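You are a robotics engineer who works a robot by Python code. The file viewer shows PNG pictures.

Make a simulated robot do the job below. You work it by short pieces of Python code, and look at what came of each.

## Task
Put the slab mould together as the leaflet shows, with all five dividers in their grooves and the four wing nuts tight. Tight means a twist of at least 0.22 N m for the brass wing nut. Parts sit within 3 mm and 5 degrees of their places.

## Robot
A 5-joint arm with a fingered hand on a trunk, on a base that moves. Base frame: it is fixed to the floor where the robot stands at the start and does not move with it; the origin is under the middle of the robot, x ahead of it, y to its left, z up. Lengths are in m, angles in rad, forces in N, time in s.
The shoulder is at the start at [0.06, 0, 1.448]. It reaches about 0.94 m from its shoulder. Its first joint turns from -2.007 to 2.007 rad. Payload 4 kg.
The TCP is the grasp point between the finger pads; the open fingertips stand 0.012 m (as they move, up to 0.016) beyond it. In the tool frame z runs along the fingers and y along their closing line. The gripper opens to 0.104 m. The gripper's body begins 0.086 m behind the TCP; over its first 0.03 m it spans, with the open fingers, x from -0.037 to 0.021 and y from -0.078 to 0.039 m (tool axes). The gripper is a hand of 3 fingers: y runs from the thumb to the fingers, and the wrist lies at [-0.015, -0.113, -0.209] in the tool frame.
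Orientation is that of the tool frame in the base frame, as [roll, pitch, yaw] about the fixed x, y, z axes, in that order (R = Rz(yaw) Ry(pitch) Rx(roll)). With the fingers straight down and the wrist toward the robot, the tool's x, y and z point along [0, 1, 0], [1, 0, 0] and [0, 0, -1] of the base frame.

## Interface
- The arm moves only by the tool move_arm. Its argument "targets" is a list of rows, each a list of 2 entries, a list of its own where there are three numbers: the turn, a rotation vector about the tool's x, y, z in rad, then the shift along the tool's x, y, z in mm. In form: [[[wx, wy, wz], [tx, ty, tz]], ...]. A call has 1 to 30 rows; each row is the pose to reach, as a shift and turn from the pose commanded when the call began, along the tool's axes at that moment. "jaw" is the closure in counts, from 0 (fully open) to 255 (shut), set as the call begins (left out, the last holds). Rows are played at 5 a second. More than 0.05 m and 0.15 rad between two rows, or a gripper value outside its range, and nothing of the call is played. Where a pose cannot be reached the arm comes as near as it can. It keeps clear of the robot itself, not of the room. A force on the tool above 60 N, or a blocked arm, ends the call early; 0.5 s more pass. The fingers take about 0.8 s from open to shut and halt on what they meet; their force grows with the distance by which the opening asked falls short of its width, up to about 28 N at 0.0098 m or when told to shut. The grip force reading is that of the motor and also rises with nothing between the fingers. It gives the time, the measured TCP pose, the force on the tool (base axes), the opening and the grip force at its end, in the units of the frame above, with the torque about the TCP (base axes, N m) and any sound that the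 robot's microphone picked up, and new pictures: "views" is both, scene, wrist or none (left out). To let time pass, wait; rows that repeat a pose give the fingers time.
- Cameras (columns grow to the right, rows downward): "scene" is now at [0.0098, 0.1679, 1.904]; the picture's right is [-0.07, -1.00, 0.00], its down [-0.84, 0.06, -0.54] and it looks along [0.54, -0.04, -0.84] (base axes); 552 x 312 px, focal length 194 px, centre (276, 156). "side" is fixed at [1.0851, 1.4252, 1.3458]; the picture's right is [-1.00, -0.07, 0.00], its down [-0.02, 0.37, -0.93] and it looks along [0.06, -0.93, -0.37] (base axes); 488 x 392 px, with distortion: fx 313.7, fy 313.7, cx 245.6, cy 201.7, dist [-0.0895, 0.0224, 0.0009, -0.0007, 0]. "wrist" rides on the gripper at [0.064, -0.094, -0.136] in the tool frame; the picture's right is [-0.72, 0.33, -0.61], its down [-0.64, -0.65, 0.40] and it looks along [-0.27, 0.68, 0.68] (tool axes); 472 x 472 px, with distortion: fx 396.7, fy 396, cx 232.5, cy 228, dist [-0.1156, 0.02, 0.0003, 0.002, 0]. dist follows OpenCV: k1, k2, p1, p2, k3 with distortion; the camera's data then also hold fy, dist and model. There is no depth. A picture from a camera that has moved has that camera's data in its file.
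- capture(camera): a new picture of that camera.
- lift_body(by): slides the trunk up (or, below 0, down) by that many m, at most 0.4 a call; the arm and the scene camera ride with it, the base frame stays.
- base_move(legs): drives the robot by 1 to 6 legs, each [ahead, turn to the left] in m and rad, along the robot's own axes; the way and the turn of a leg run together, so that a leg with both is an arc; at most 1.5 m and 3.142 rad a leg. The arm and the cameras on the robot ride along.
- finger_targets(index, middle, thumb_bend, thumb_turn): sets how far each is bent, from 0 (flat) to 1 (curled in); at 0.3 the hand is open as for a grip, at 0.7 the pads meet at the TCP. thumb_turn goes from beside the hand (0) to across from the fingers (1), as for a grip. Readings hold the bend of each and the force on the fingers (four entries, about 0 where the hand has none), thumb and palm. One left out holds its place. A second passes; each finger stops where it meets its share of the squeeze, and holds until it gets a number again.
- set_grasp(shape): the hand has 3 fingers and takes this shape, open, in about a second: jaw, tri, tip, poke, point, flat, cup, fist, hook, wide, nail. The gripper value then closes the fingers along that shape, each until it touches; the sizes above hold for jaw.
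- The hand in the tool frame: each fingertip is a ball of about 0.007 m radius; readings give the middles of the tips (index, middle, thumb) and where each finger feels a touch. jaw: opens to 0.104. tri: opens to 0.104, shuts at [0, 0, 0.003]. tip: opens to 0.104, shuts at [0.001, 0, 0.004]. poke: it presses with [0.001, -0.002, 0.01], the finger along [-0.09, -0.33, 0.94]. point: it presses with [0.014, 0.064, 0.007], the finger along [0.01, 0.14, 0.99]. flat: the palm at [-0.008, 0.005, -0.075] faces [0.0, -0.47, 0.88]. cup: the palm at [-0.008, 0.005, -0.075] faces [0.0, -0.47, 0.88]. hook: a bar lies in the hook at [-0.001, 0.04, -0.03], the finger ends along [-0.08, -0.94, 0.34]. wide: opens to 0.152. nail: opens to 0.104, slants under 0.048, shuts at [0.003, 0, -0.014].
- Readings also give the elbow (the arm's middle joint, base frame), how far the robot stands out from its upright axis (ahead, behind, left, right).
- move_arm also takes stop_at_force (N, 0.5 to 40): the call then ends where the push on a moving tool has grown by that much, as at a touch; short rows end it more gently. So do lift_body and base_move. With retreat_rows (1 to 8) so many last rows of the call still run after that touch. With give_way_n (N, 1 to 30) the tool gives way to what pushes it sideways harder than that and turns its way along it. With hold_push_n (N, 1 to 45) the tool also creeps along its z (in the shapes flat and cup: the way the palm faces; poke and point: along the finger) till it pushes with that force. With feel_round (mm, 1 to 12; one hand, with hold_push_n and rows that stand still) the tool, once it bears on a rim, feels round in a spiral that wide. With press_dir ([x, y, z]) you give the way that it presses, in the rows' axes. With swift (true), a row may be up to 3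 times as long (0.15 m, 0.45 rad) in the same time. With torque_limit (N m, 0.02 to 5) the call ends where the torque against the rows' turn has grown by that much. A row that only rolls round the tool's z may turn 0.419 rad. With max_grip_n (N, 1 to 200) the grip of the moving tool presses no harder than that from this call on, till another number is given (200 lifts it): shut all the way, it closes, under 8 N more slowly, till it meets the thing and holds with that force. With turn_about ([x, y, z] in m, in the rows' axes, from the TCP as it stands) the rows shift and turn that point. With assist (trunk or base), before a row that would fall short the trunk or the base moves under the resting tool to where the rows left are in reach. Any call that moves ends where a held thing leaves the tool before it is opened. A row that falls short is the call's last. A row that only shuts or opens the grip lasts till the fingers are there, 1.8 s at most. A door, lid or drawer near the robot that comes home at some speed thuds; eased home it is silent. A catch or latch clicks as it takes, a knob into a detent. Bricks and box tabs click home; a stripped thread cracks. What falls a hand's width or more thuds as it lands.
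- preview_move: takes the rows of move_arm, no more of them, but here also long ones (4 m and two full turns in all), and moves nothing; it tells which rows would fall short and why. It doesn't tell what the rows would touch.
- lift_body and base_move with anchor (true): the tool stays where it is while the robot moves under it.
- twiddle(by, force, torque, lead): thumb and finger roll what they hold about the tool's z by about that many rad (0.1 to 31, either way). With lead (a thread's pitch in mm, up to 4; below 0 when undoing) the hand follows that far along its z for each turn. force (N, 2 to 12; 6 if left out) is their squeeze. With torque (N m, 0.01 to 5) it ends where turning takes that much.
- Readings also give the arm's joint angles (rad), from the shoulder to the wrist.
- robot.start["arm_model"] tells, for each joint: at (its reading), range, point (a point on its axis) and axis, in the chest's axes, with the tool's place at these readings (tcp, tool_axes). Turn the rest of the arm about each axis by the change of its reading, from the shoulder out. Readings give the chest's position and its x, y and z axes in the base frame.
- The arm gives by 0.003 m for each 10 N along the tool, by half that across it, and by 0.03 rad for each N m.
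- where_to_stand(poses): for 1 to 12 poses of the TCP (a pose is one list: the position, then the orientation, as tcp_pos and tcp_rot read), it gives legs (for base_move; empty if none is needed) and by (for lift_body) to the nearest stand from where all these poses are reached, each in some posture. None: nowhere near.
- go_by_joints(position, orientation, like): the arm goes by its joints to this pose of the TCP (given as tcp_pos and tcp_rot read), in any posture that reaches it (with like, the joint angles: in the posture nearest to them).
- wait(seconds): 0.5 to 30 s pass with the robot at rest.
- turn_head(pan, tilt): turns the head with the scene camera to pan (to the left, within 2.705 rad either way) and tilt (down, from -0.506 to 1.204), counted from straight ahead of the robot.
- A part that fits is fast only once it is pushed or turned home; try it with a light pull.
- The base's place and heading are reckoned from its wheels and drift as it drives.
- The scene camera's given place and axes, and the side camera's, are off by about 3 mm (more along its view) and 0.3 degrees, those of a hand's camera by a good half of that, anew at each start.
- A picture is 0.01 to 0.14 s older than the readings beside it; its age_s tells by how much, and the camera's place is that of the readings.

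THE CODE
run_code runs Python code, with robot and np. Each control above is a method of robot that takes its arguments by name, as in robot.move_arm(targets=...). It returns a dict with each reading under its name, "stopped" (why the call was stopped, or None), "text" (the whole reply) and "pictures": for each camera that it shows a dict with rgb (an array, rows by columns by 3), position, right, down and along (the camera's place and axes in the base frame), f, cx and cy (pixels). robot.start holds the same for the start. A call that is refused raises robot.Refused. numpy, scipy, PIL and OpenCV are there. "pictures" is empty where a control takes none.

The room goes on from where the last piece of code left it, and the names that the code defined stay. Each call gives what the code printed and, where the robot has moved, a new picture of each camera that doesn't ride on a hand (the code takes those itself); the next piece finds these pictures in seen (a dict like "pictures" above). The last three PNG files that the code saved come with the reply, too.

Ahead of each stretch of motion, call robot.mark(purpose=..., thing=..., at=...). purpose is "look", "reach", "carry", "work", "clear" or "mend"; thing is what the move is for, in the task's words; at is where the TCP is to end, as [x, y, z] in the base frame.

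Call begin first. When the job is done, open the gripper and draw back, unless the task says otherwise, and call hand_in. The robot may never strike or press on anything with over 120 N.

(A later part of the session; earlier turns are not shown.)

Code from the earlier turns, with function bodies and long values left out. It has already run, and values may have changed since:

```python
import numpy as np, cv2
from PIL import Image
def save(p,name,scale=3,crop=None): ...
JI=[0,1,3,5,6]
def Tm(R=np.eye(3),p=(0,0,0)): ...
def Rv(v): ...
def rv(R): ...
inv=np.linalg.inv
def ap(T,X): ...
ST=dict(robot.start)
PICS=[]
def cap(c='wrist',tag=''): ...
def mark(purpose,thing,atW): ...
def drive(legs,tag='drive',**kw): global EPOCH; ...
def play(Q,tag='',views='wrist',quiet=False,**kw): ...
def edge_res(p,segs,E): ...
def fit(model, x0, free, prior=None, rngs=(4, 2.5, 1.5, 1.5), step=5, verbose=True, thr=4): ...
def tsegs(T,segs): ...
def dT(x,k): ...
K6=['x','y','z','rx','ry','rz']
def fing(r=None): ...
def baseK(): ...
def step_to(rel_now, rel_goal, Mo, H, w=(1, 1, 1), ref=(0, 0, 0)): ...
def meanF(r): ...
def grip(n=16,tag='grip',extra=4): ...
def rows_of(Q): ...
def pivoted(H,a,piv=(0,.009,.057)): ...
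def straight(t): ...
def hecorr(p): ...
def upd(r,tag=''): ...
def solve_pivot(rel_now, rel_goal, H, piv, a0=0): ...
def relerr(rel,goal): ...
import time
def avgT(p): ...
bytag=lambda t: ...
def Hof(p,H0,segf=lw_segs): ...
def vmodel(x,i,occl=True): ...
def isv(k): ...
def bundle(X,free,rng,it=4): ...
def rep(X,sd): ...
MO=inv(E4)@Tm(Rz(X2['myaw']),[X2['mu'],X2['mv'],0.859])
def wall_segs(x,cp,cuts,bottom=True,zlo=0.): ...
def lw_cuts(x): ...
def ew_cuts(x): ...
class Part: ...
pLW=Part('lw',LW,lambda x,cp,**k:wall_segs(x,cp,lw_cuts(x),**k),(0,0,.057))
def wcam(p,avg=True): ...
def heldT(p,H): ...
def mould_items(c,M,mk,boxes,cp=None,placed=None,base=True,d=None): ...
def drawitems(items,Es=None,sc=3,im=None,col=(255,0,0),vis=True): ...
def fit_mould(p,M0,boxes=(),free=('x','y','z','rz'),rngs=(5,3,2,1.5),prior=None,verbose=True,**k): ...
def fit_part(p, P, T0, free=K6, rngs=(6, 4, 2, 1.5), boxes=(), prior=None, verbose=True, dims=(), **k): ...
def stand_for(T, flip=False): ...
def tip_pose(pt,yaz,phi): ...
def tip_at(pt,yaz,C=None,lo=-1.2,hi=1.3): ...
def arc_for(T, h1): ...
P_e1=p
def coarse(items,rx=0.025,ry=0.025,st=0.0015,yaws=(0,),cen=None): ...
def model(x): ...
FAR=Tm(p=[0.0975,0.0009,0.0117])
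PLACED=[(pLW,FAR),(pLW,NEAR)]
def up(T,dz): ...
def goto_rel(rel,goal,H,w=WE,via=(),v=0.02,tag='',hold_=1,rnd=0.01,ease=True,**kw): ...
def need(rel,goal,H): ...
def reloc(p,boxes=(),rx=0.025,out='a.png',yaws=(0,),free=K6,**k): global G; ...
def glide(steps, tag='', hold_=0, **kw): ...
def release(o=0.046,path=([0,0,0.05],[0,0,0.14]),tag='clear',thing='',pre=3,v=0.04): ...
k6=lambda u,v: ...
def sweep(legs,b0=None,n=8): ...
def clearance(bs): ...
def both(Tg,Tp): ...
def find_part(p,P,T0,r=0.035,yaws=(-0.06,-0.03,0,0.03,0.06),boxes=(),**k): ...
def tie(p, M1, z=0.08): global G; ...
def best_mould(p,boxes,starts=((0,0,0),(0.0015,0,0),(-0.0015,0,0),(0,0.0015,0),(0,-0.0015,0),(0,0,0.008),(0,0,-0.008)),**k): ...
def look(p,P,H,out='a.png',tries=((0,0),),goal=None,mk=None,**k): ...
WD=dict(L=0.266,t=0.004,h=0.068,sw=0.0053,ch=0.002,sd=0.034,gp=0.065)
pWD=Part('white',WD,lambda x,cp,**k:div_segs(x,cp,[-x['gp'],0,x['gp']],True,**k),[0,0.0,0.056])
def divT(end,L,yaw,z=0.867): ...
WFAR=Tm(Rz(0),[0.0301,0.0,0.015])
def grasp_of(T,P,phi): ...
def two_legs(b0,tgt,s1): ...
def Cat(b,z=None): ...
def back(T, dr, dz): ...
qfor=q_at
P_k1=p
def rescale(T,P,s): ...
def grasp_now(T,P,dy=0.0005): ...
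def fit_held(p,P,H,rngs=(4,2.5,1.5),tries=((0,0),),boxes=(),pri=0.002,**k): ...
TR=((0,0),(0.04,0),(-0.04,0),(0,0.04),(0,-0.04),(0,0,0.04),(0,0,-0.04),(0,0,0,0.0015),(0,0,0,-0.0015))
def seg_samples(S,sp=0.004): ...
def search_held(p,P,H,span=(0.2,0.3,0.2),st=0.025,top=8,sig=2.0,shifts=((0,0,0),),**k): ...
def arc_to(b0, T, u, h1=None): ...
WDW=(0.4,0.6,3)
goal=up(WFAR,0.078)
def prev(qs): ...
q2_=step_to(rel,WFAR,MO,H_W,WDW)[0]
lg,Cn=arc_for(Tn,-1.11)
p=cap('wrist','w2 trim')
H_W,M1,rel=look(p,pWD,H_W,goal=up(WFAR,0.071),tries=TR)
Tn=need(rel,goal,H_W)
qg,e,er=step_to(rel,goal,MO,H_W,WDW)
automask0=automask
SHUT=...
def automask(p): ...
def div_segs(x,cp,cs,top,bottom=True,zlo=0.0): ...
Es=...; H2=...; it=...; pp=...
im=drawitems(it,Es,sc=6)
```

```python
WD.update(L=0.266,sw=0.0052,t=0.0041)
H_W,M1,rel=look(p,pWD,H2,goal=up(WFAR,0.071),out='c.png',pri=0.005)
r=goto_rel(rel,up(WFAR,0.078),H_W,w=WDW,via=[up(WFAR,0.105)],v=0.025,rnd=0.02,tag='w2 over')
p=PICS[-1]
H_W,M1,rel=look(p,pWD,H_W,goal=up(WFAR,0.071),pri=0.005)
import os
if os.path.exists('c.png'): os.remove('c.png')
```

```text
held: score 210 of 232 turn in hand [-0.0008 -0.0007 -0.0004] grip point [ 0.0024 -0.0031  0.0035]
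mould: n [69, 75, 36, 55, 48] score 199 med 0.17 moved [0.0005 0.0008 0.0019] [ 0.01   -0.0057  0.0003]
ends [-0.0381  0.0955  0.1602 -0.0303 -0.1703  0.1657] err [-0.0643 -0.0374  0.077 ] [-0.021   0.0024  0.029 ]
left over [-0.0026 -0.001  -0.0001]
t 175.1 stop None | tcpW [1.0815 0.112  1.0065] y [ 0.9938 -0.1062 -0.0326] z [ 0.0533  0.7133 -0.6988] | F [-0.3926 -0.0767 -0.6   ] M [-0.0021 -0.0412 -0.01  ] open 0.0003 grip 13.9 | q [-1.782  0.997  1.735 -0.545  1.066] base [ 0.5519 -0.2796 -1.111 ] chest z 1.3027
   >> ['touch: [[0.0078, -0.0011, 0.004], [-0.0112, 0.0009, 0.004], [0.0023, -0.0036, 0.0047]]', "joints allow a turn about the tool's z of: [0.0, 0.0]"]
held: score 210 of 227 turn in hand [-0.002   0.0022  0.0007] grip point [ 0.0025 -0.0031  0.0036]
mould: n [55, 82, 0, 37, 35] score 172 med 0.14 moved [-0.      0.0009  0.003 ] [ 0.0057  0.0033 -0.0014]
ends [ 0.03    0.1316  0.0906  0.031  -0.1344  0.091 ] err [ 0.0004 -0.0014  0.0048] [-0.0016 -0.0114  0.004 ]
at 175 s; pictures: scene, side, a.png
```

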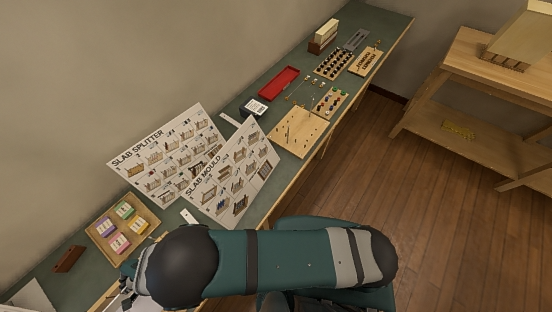

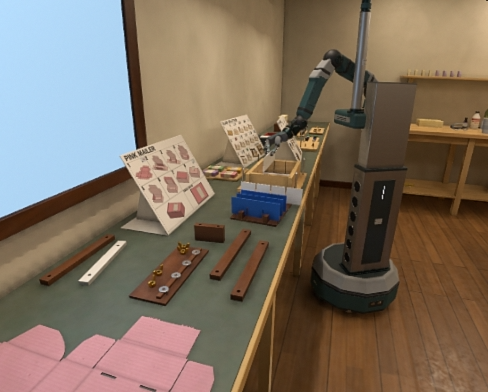

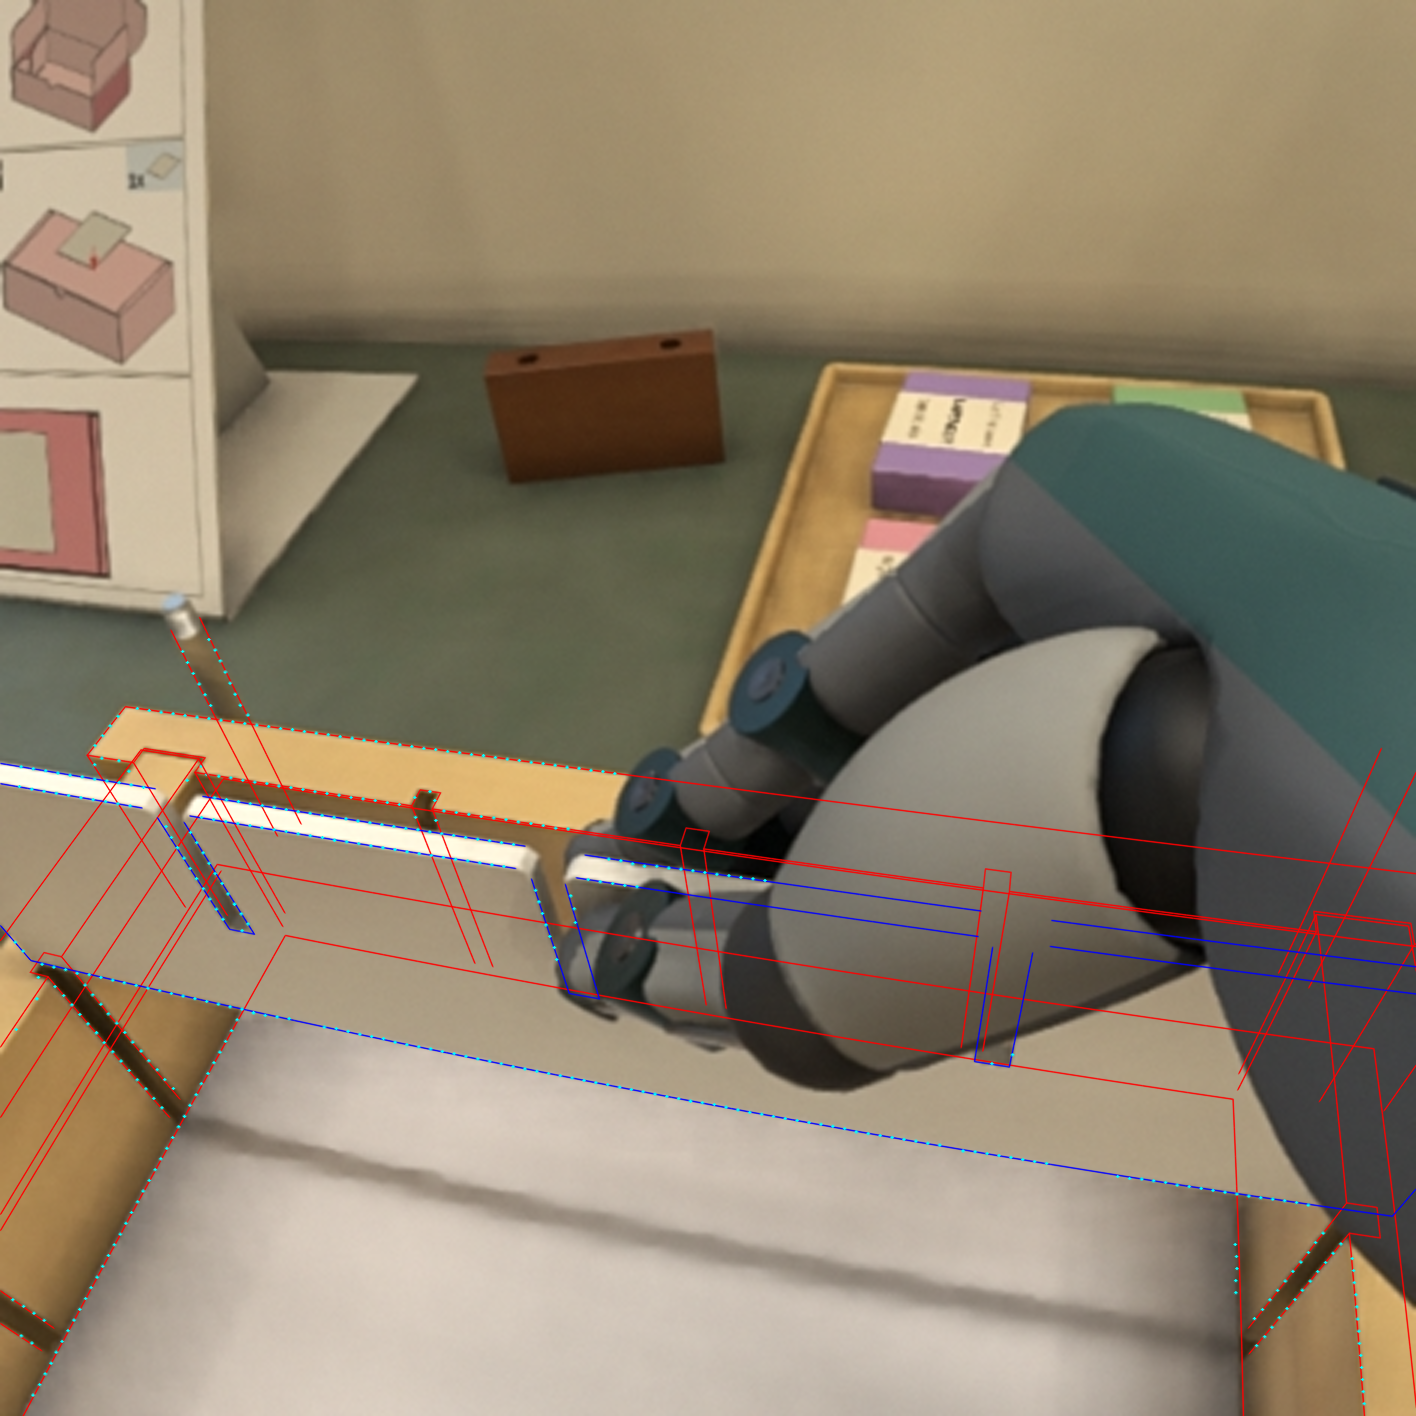

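```python
def refit_placed(p,M1,boxes=(),idx=None,free=('x','y')):
    out=[]
    for i,(P,T) in enumerate(PLACED):
        if idx is not None and i not in idx: continue
        bx=list(boxes)+[P2_.box(M1@T2,0.0006) for j,(P2_,T2) in enumerate(PLACED) if j!=i]
        try:
            T1,it,Es,x,sc=fit_part(p,P,M1@T,free=free,rngs=(3,2,1.5),boxes=bx,bottom=False,zlo=0.008,verbose=False,prior={'x':(0,.002),'y':(0,.002)})
            D=inv(M1)@T1;print(i,P.name,D[:3,3],rv(T[:3,:3].T@D[:3,:3]),'was',T[:2,3],sc,len(Es[0]));out.append(D)
        except Exception as e: print(i,'unseen');out.append(None)
    return out
o_=refit_placed(p,M1,[pWD.box(heldT(p,H_W),0.001)])
pp=[q_ for q_ in PICS if q_.get('tag')=='w2 trim' and q_['cam']=='wrist'][-1];Mx,_,_=best_mould(pp,[pWD.box(heldT(pp,H_W),0.001)]);o_=refit_placed(pp,Mx,[pWD.box(heldT(pp,H_W),0.001)])
Mx,_,_=best_mould(P_k1,[]);o_=refit_placed(P_k1,Mx)
```

```text
0 lw [ 0.0971 -0.0008  0.0117] [-0.  0.  0.] was [ 0.0975 -0.0005] 78 82
1 lw [-0.0978  0.      0.0117] [-0. -0.  0.] was [-0.0978  0.    ] 0 0
2 ew [-0.0008  0.1369  0.0117] [0. 0. 0.] was [0.     0.1384] 30 41
3 ew [ 0.0001 -0.1385  0.0117] [-0. -0. -0.] was [-0.0001 -0.1379] 32 34
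mould: n [69, 75, 36, 54, 48] score 200 med 0.18 moved [0.0002 0.0003 0.0019] [ 0.01   -0.0057  0.0014]
0 lw [ 0.0976 -0.0004  0.0117] [-0. -0.  0.] was [ 0.0975 -0.0005] 71 74
1 lw [-0.0979  0.0012  0.0117] [0. 0. 0.] was [-0.0978  0.    ] 24 40
2 ew [-0.0002  0.138   0.0117] [-0.  0.  0.] was [0.     0.1384] 43 55
3 ew [ 0.0001 -0.138   0.0117] [-0. -0.  0.] was [-0.0001 -0.1379] 37 48
mould: n [157, 118, 25, 51, 79] score 310 med 0.17 moved [-0.0001 -0.0006  0.0022] [-0.007   0.0014 -0.    ]
0 lw [0.0973 0.0007 0.0117] [ 0.  0. -0.] was [ 0.0975 -0.0005] 82 127
1 lw [-0.0991  0.0001  0.0117] [-0. -0. -0.] was [-0.0978  0.    ] 13 31
2 ew [0.     0.1384 0.0117] [ 0. -0. -0.] was [0.     0.1384] 49 51
3 ew [ 0.0001 -0.1376  0.0117] [-0.  0. -0.] was [-0.0001 -0.1379] 75 80
at 175 s; pictures: none, as the robot has not moved
```

```python
def joint(pics,held,wfree,dfree=(),rngs=(3,2,1.5),wprior=None):
    # pics: pictures; held: boxes for each; wfree: names like '2x' (placed index, move in the part's frame)
    data=[]
    for pp,bx in zip(pics,held):
        M,_,_=best_mould(pp,bx,starts=((0,0,0),(0.001,0.001,0),(-0.001,-0.001,0)));data.append((pp,wcam(pp),automask(pp),M,bx))
    x0={};free=[];prior={}
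    for i in range(len(pics)):
        for a in K6: x0['p%d%s'%(i,a)]=0.;free.append('p%d%s'%(i,a))
    for j in range(len(PLACED)):
        for a in K6: x0['w%d%s'%(j,a)]=0.
    for k in wfree: free.append('w'+k);prior['w'+k]=(0,0.01 if 'r' in k else 0.002)
    prior.update(wprior or {})
    base=[];
    for pp,c,mk,M,bx in data:
        base.append(mould_items(c,M,mk,list(bx)))
    def mod(x):
        out=[]
        for i,((pp,c,mk,M,bx),its) in enumerate(zip(data,base)):
            Mi=M@dT(x,'p%d'%i)
            for j,(c_,S,m) in enumerate(its):
                D=Mi@inv(M) if j==0 else Mi@PLACED[j-1][1]@dT(x,'w%d'%(j-1))@inv(M@PLACED[j-1][1])
                out.append((c_,tsegs(D,S),(m[0],list(bx)+[(Mi@inv(M)@T,lo,hi) for T,lo,hi in m[1][len(bx):]])))
        return out
    x,Es=fit(mod,x0,free,prior,rngs=rngs,step=5,thr=3,verbose=False)
    it=mod(x);res=np.concatenate([edge_res(c,S,E) for (c,S,m),E in zip(it,Es)]);print('med',np.median(np.abs(res)),len(res))
    Ts_=[PLACED[j][1]@dT(x,'w%d'%j) for j in range(len(PLACED))]
    for j,T in enumerate(Ts_): print(j,T[:3,3],rv(PLACED[j][1][:3,:3].T@T[:3,:3]),'top',ap(T,[0,0,PLACED[j][0].d['h']]))
    return Ts_,[d[3]@dT(x,'p%d'%i) for i,d in enumerate(data)],it,Es
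gp=lambda tag:[q_ for q_ in PICS if q_.get('tag')==tag and q_['cam']=='wrist'][-1]
pics=[P_k1,gp('w2 approach'),gp('w2 lift'),gp('w2 at mould'),gp('w2 trim'),gp('w2 over')]
held=[[],[],[pWD.box(heldT(pics[2],H_W),0.003)]]+[[pWD.box(heldT(pp,H_W),0.001)] for pp in pics[3:]]
t0=time.time()
Tw_,Ms,it,Es=joint(pics,held,['0x','0y','0ry','0rz','1x','1y','1ry','1rz','2x','2y','2ry','2rz','2z','3x','3y','3ry','3rz','3z']);print(time.time()-t0)
rel=inv(Ms[-1])@heldT(p,H_W);print(ap(rel,[[0,.133,0],[0,-.133,0]]))
print('grooves',ap(Tw_[2],[[-0.004,0.0301,0.074],[-0.004,-0.0301,0.074]]),ap(Tw_[3],[[-0.004,0.0301,0.074],[-0.004,-0.0301,0.074]]))
```

```text
mould: n [157, 118, 25, 51, 79] score 309 med 0.17 moved [-0.0001 -0.0006  0.0022] [-0.007   0.0014 -0.    ]
mould: n [208, 151, 23, 95, 100] score 368 med 0.19 moved [-0.0003  0.      0.0027] [-0.0071  0.0013 -0.002 ]
mould: n [148, 141, 29, 62, 91] score 319 med 0.18 moved [-0.0009  0.0002  0.0014] [-0.0034  0.0004  0.0008]
mould: n [81, 41, 0, 43, 49] score 173 med 0.14 moved [-0.      0.0008  0.0022] [0.0103 0.0001 0.    ]
mould: n [69, 75, 36, 54, 48] score 199 med 0.18 moved [0.0002 0.0003 0.0019] [ 0.01   -0.0057  0.0014]
mould: n [56, 82, 0, 38, 35] score 170 med 0.14 moved [-0.0003  0.0005  0.003 ] [0.0059 0.0033 0.    ]
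med 0.11689954407581182 1784
0 [0.0977 0.002  0.0117] [ 0.     -0.0055  0.0034] top [0.0973 0.002  0.0859]
1 [-0.0978 -0.      0.0117] [0.     0.0044 0.003 ] top [-0.0981 -0.      0.0859]
2 [-0.0005  0.1381  0.0107] [ 0.      0.0007 -0.0036] top [-0.0005  0.1382  0.0847]
3 [ 0.0009 -0.1392  0.0106] [ 0.     -0.0031  0.0019] top [ 0.0009 -0.139   0.0846]
40.9955370426178
[[ 0.0296  0.1313  0.0908]
 [ 0.0311 -0.1347  0.0915]]
grooves [[-0.0306  0.1343  0.0847]
 [ 0.0296  0.1341  0.0847]] [[ 0.031  -0.135   0.0846]
 [-0.0292 -0.1349  0.0846]]
at 175 s; pictures: none, as the robot has not moved
```

```python
r=glide([([-0.0003,0.001,-0.002],2),([-0.0003,0.001,-0.018],8)],tag='w2 enter',stop_at_force=2)
p=PICS[-1]
H_W,M1,rel=look(p,pWD,H_W,goal=WFAR,pri=0.004,tries=TR)
```

```text
t 177.3 stop stopped in row 8: the force on the tool changed by as much as was asked; the commanded pose now lies on the row's line, as far along as the tool got | tcpW [1.0796 0.1131 0.997 ] y [ 0.9938 -0.1045 -0.0368] z [ 0.0492  0.7138 -0.6986] | F [-0.9217  0.0224  0.1   ] M [-0.0352  0.0236 -0.01  ] open 0.0003 grip 14.2 | q [-1.784  1.023  1.717 -0.552  1.068] base [ 0.5522 -0.2807 -1.1096] chest z 1.3026
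   >> ['touch: [[0.0088, 0.0011, 0.005], [-0.0105, 0.0005, 0.003], [0.0023, -0.0033, 0.004]]', "joints allow a turn about the tool's z of: [0.0, 0.0]", "stopped in row 8: the force on the tool changed by as much as was asked; the commanded pose now lies on the row's line, as far along as the tool got"]
held: score 207 of 223 turn in hand [-0.0479  0.0886 -0.0262] grip point [ 0.0026 -0.0023  0.0032]
mould: n [58, 93, 0, 28, 21] score 167 med 0.11 moved [-0.0014  0.0002  0.0024] [ 0.0031  0.0013 -0.0047]
ends [ 0.029   0.1299  0.0752  0.025  -0.1358  0.0878] err [-0.0031 -0.0029  0.0665] [-0.0466  0.0812 -0.0167]
at 177 s; pictures: scene, side, a.png
```

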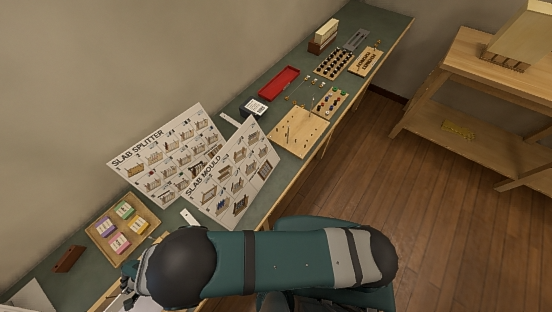

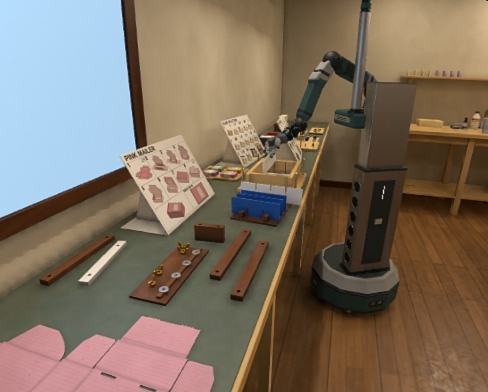

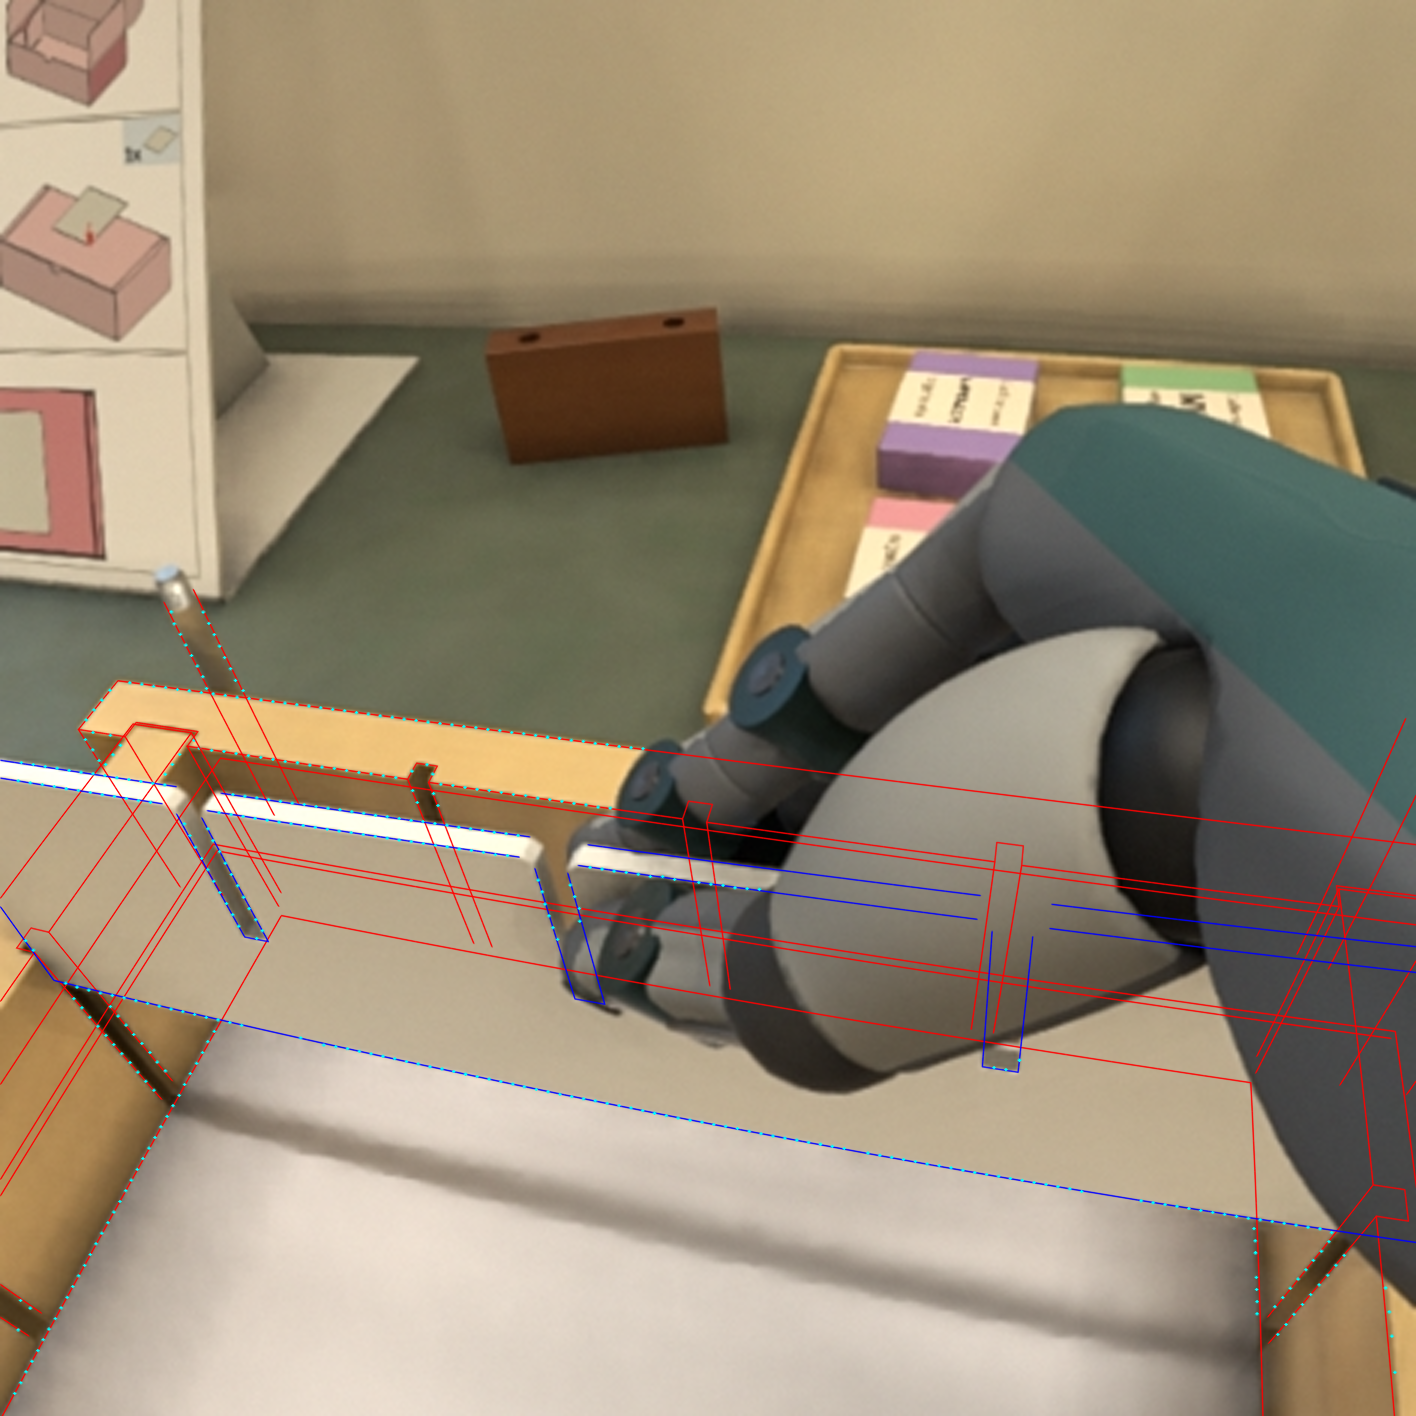

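```python
def pose_ends(A,B,lean=0.):
    # part pose (mould axes) from its two bottom ends: A at +y, B at -y
    A,B=np.array(A,float),np.array(B,float);y=(A-B)/np.linalg.norm(A-B);x=np.cross(y,[0,0,1]);x/=np.linalg.norm(x);z=np.cross(x,y)
    return Tm(np.stack([x,y,z],1)@Rv([0,lean,0]),(A+B)/2)
o_=refit_placed(p,M1,[pWD.box(heldT(p,H_W),0.001)],idx=(2,3))
for lean in(0,0.02,0.04):
  for zl in(0.075,0.079):
    g=pose_ends([0.0296,0.1329,zl],[0.0304,-0.1329,0.0885],lean)
    qg,e,er=step_to(rel,g,MO,H_W,(0.5,0.5,3),ref=(0,-0.133,0));print(lean,zl,qg[JI]-np.array(ST['joint angles'])[JI],er)
fing()
```

```text
2 ew [0.0002 0.1375 0.0117] [-0.  0. -0.] was [0.     0.1384] 31 34
3 ew [ 0.0028 -0.1386  0.0117] [ 0. -0. -0.] was [-0.0001 -0.1379] 24 25
0 0.075 [-0.0029  0.0107  0.0136 -0.0847 -0.0325] [0.0219 0.0172 0.001 ]
0 0.079 [-0.0028  0.0113  0.0186 -0.0995 -0.0325] [0.0128 0.0102 0.0006]
0.02 0.075 [-0.0027  0.0097  0.005  -0.0592 -0.0311] [0.0127 0.0102 0.0006]
0.02 0.079 [-0.0026  0.0102  0.0102 -0.0743 -0.0314] [0.0035 0.0029 0.0002]
0.04 0.075 [-0.0025  0.009  -0.0038 -0.0341 -0.0301] [0.0034 0.0028 0.0002]
0.04 0.079 [-0.0025  0.0093  0.0018 -0.0496 -0.0305] [-0.0058 -0.0048 -0.0003]
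bend [0.67, 0.7, 0.7, 1.0] ff [11.6, 5.4, 0.1, 0.1, 17.0, 0.0] tips [[0.0088, 0.0052, 0.0054], [-0.0099, 0.0062, 0.0041], [0.0024, -0.0084, 0.0034]] touch [[0.0088, 0.0011, 0.005], [-0.0105, 0.0005, 0.003], [0.0023, -0.0033, 0.004]]
at 177 s; pictures: none, as the robot has not moved
```

```python
print(ap(inv(M1),wcam(p)['position']))
ims=[]
for pp in (gp('w2 over'),p):
    Mx,it2,Es2=best_mould(pp,[pWD.box(heldT(pp,H_W if pp is p else H2),0.001)])
    cr=(395,385,472,472);raw=cv2.resize(pp['rgb'][cr[1]:cr[3],cr[0]:cr[2]],None,fx=8,fy=8,interpolation=cv2.INTER_CUBIC)
    im=drawitems(it2,Es2,sc=8)[cr[1]*8:cr[3]*8,cr[0]*8:cr[2]*8];ims.append(np.hstack([np.clip(raw*1.3,0,255).astype(np.uint8),im]))
Image.fromarray(np.vstack(ims)).save('a.png')
```

```text
[-0.0613 -0.0595  0.2799]
mould: n [56, 82, 0, 37, 33] score 170 med 0.13 moved [0.001  0.0006 0.003 ] [0.005  0.0023 0.0037]
mould: n [57, 93, 0, 28, 22] score 167 med 0.11 moved [-0.0001  0.0002  0.0024] [0.0032 0.0016 0.0002]
at 177 s; pictures: a.png
```

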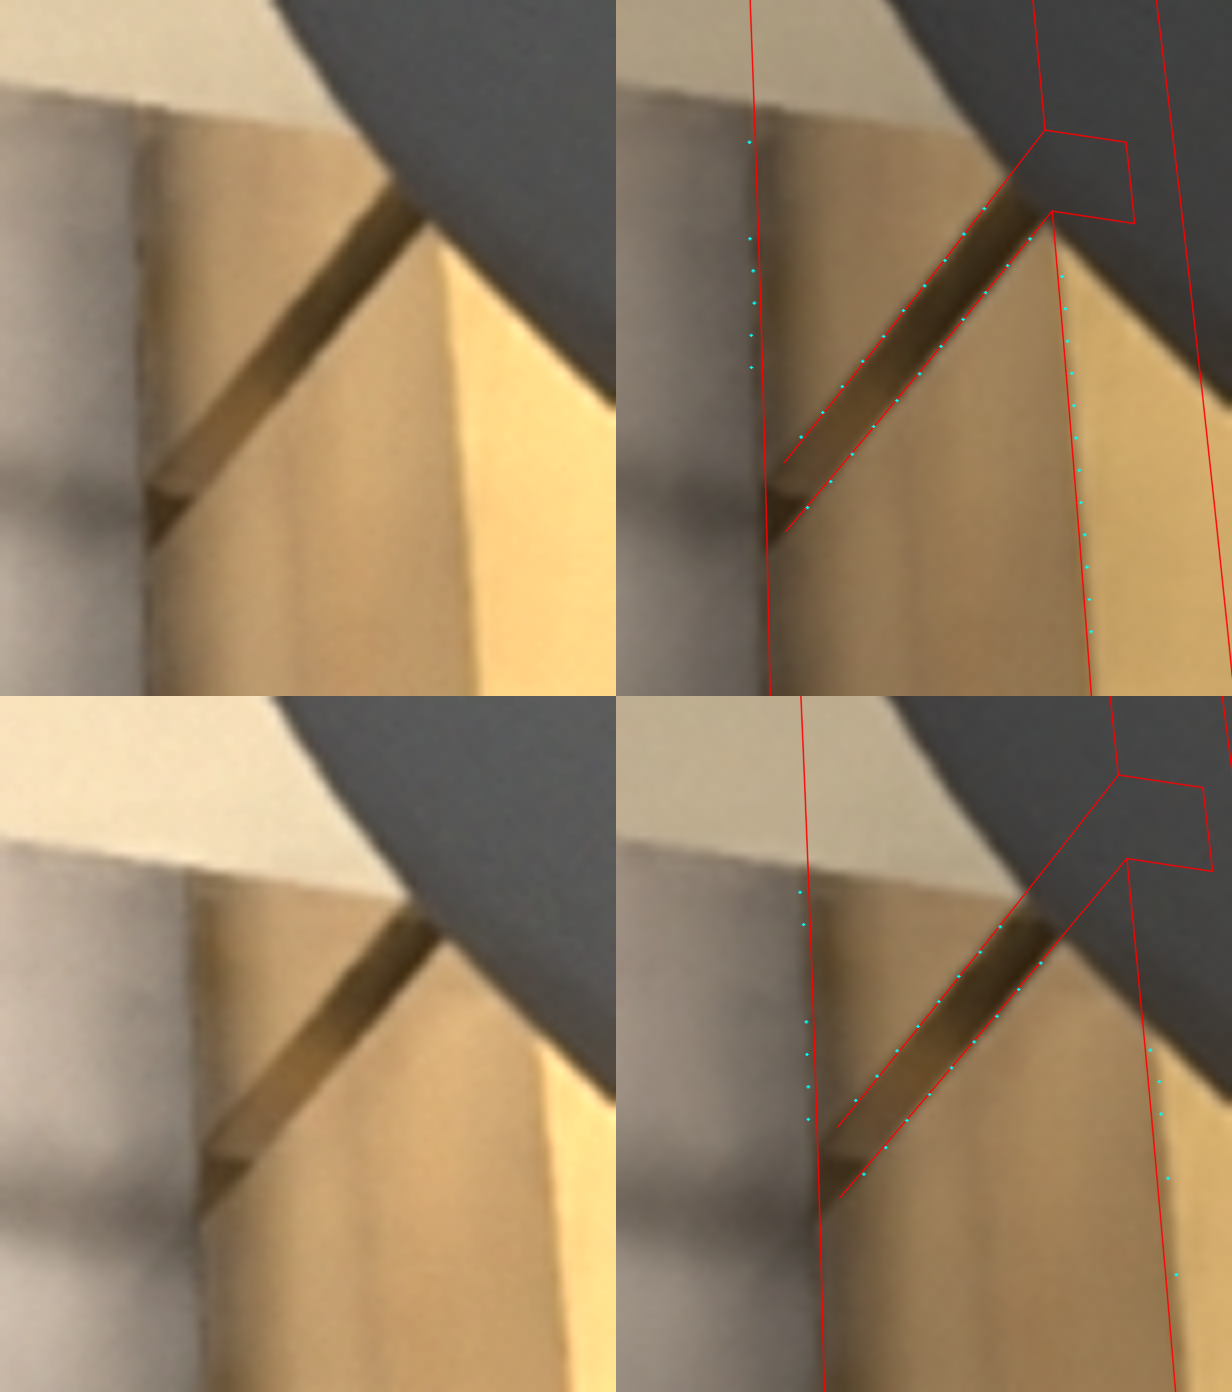

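```python
print([(i,q_.get('tag')) for i,q_ in enumerate(PICS) if q_['cam']=='wrist'])
pp=P_e1;c=wcam(pp);M,_,_=best_mould(pp,[],placed=PLACED[:2])
T1,it,Es,x,sc=fit_part(pp,pLW,M@FAR,rngs=(3,2,1.5),dims=('gp','e0','e1','h','gw'),bottom=False,zlo=0.008,prior={'rx':(0,0.002),'ry':(0,0.01)})
print(inv(M)@T1)
Image.fromarray(drawitems(it,Es)[150:1000,200:900]).save('a.png')
```

```text
[(1, 'start'), (5, 'leaflet1'), (6, 'leaflet2'), (7, ''), (10, 'lw1 pre'), (11, 'lw1 down'), (12, 'lw1 grip'), (13, ''), (14, 'lw1 lift'), (15, ''), (17, ''), (18, 'lw1 over'), (19, ''), (20, ''), (21, ''), (22, 'lw1 low'), (23, ''), (24, 'lw1 in'), (25, 'lw1 seat'), (28, 'lw1 seat2'), (29, 'lw1 open'), (30, 'lw1 clear'), (33, ''), (34, 'lw2 pre'), (35, 'lw2 down'), (36, ''), (37, 'lw2 lift'), (38, 'lw2 flip'), (40, ''), (41, 'lw2 over'), (42, 'lw2 low'), (43, 'lw2 seat'), (44, 'lw2 clear'), (46, 'rack view'), (47, 'ew1 pre'), (48, 'ew1 down'), (49, 'ew1 lift'), (50, 'ew1 over'), (52, ''), (54, ''), (55, 'ew1 over'), (56, 'ew1 enter'), (57, 'ew1 home'), (58, 'clear'), (63, ''), (64, 'ew2 pre'), (65, 'ew2 lift'), (66, 'ew2 swing'), (67, 'ew2 down'), (68, 'ew2 fine'), (69, 'ew2 enter'), (70, 'ew2 seat'), (71, 'clear ew2'), (72, 'to rack'), (74, 'rack hover'), (75, 'w2 approach'), (76, 'w2 gripped'), (77, 'w2 lift'), (79, 'w2 at mould'), (81, 'w2 trim'), (82, 'w2 over'), (83, 'w2 enter')]
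mould: n [231, 238, 26] score 272 med 0.26 moved [ 0.0007 -0.0012  0.0007] [-0.0076  0.0024 -0.0028]
n [256] median |res| 0.12 px x=-0.0004(0.0013) y=0.0019(0.0007) z=-0.0438(0.1419) rx=0.0014(0.0015) ry=-0.0078(0.0042) rz=0.0018(0.0013) gp=0.0650(0.0002) e0=0.1283(0.0002) e1=0.1472(0.0002) h=0.1189(0.1421) gw=0.0058(0.0003)
[[ 1.     -0.0018 -0.0078  0.0975]
 [ 0.0018  1.     -0.0014  0.0015]
 [ 0.0078  0.0013  1.     -0.0321]
 [ 0.      0.      0.      1.    ]]
at 177 s; pictures: a.png
```

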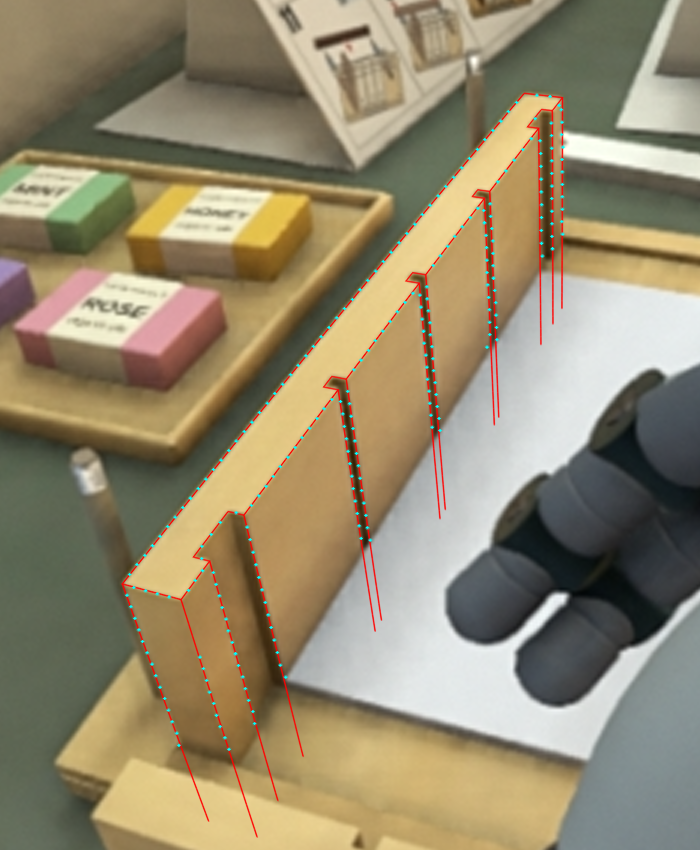

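```python
mark('mend','first white divider',(MO@WFAR@inv(H_W))[:3,3])
g=pose_ends([0.0296,0.1331,0.0775],[0.0304,-0.1327,0.0900],0.02)
qg,e,er=step_to(rel,g,MO,H_W,(0.5,0.5,3),ref=(0,-0.133,0));print(er)
q0=np.array(ST['joint angles']);Q=[q0+(qg-q0)*f for f in(0,0.2,0.45,0.7,0.9,1,1)]
r=play(Q,'w2 righted');p=PICS[-1]
H_W,M1,rel=look(p,pWD,H_W,goal=WFAR,pri=0.004,tries=TR);fing()
```

```text
[0.0106 0.0085 0.0005]
t 178.8 stop None | tcpW [1.0832 0.1156 1.0005] y [ 0.9966 -0.082   0.008 ] z [ 0.065   0.7228 -0.688 ] | F [-0.5064 -2.0405 -0.1   ] M [-0.0746  0.0156 -0.01  ] open 0.0003 grip 14.0 | q [-1.787  1.028  1.726 -0.606  1.045] base [ 0.5554 -0.283  -1.1069] chest z 1.3027
   >> ['touch: [[0.0099, -0.0002, 0.004], [-0.0106, 0.0015, 0.0037], [0.002, -0.0036, 0.0043]]', "joints allow a turn about the tool's z of: [0.0, 0.0]"]
held: score 189 of 209 turn in hand [ 0.0097 -0.0607  0.0278] grip point [ 0.0028 -0.0025  0.0036]
mould: n [63, 79, 0, 39, 26] score 165 med 0.11 moved [0.0006 0.0004 0.0018] [0.0039 0.0009 0.0036]
ends [ 0.0292  0.1338  0.0823  0.0359 -0.132   0.0893] err [0.0024 0.0009 0.0708] [-0.0256 -0.0239  0.0253]
bend [0.69, 0.7, 0.7, 1.0] ff [12.6, 5.9, 0.1, 0.0, 18.3, 0.1] tips [[0.0098, 0.0035, 0.0046], [-0.0099, 0.0062, 0.0041], [0.0022, -0.0089, 0.0025]] touch [[0.0099, -0.0002, 0.004], [-0.0106, 0.0015, 0.0037], [0.002, -0.0036, 0.0043]]
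at 179 s; pictures: scene, side, a.png
```

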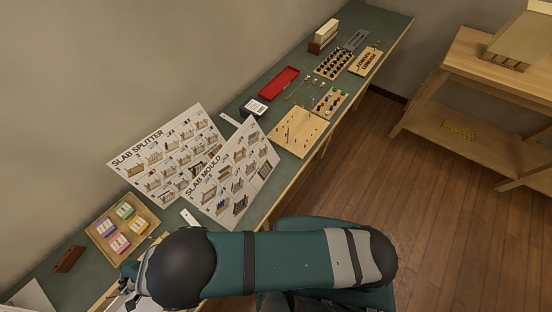

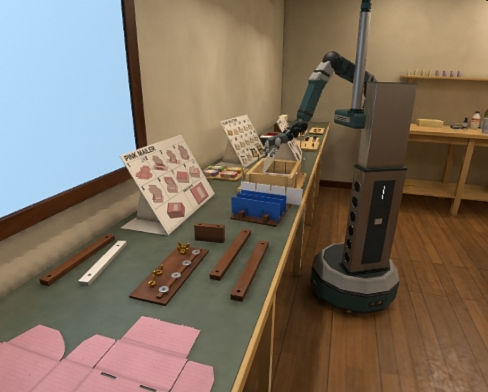

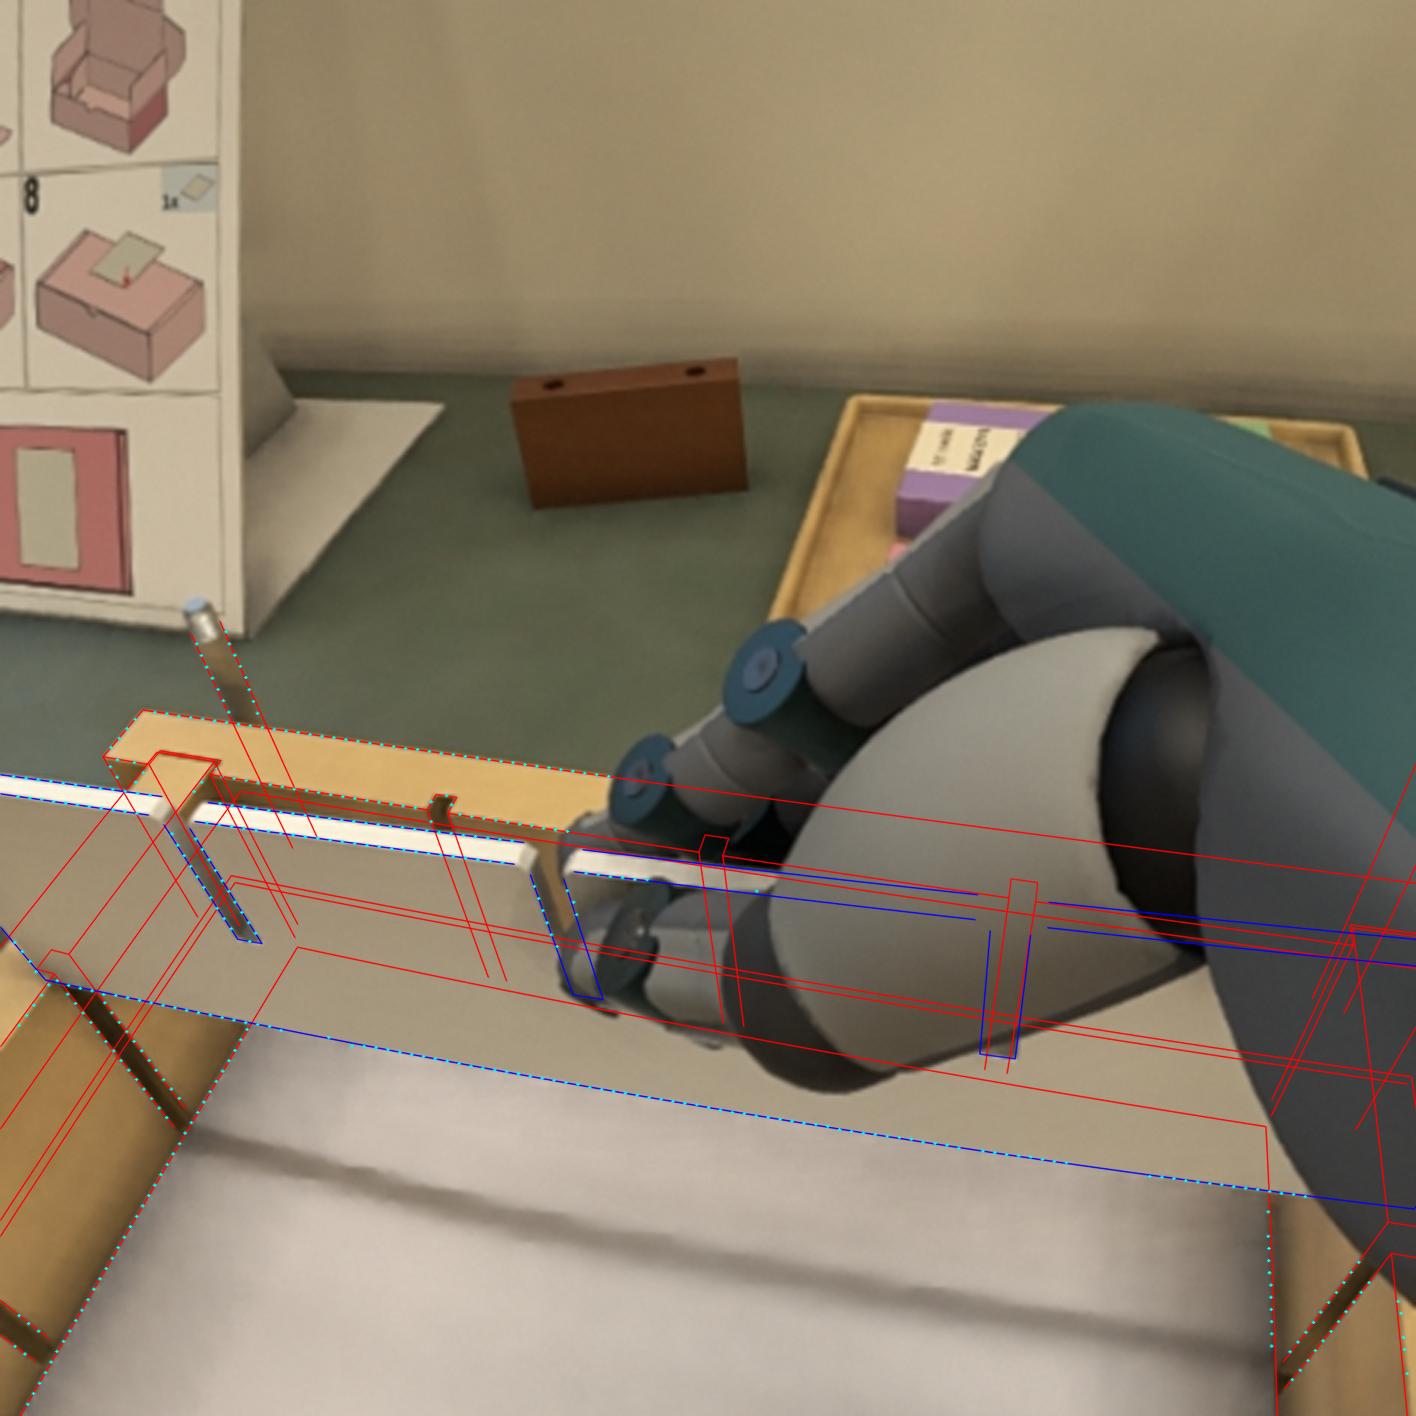

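```python
pp=gp('w2 over');H_free,_,_=fit_held(pp,pWD,H2,pri=0.004)
def blend(A,B,f,piv=(0,0,0)):
    Tp=Tm(p=np.array(piv,float));D=inv(A@Tp)@B@Tp;return A@Tp@Tm(Rv(f*rv(D[:3,:3])),f*D[:3,3])@inv(Tp)
print(rv(H_free[:3,:3].T@H_W[:3,:3]))
Hm=blend(H_W,H_free,0.6,pWD.piv);relm=rel@inv(H_W)@Hm;print(ap(relm,[[0,.133,0],[0,-.133,0]]))
g=pose_ends([0.0296,0.1332,0.0805],[0.0306,-0.1327,0.0885],0.0)
qg,e,er=step_to(relm,g,MO,Hm,(0.8,0.4,3),ref=(0,-0.133,0));print(er,qg[JI]-np.array(ST['joint angles'])[JI])
```

```text
held: score 210 of 227 turn in hand [-0.0027  0.0015  0.0004] grip point [ 0.0025 -0.0031  0.0036]
[-0.0377  0.0284  0.0025]
[[ 0.0299  0.135   0.0855]
 [ 0.0363 -0.131   0.0863]]
[0.008  0.026  0.0008] [ 0.0012 -0.017  -0.0157  0.0963  0.0334]
at 179 s; pictures: none, as the robot has not moved
```

```python
g=pose_ends([0.0296,0.1332,0.0795],[0.0306,-0.1327,0.0885],0.0)
qg,e,er=step_to(relm,g,MO,Hm,(0.5,0.5,3),ref=(0,-0.133,0));print(er,qg[JI]-np.array(ST['joint angles'])[JI])
q0=np.array(ST['joint angles']);Q=[q0+(qg-q0)*f for f in(0,0.25,0.55,0.85,1,1)]
r=play(Q,'w2 aligned');p=PICS[-1]
H_W,M1,rel=look(p,pWD,Hm,goal=WFAR,pri=0.004,tries=TR);fing();print(rv(H_free[:3,:3].T@H_W[:3,:3]))
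```

```text
[0.0199 0.0161 0.0008] [ 0.0011 -0.017  -0.0077  0.0756  0.0334]
t 179.9 stop None | tcpW [1.0827 0.1162 1.0021] y [ 0.9937 -0.1045 -0.0417] z [ 0.0457  0.7136 -0.699 ] | F [ 0.0194 -0.0981 -0.1   ] M [-0.0333  0.0138 -0.01  ] open 0.0003 grip 14.2 | q [-1.785  1.012  1.716 -0.538  1.075] base [ 0.5532 -0.2813 -1.1085] chest z 1.3027
   >> ['touch: [[0.0103, -0.0005, 0.0042], [-0.0114, 0.001, 0.0041], [0.0013, -0.0036, 0.0042]]', "joints allow a turn about the tool's z of: [0.0, 0.0]"]
held: score 203 of 217 turn in hand [-0.0107  0.0146  0.0025] grip point [ 0.0029 -0.0026  0.0035]
mould: n [58, 85, 0, 39, 27] score 160 med 0.10 moved [-0.0001  0.0002  0.0026] [0.0043 0.0021 0.0016]
ends [ 0.0293  0.1341  0.0833  0.031  -0.1318  0.0898] err [0.     0.0012 0.0716] [-0.0244  0.0238  0.0062]
bend [0.69, 0.7, 0.7, 1.0] ff [12.4, 5.8, 0.0, 0.1, 18.1, 0.0] tips [[0.0098, 0.0035, 0.0046], [-0.0099, 0.0062, 0.0041], [0.0022, -0.0089, 0.0025]] touch [[0.0103, -0.0005, 0.0042], [-0.0114, 0.001, 0.0041], [0.0013, -0.0036, 0.0042]]
[-0.0257  0.026   0.0035]
at 180 s; pictures: scene, side, a.png
```

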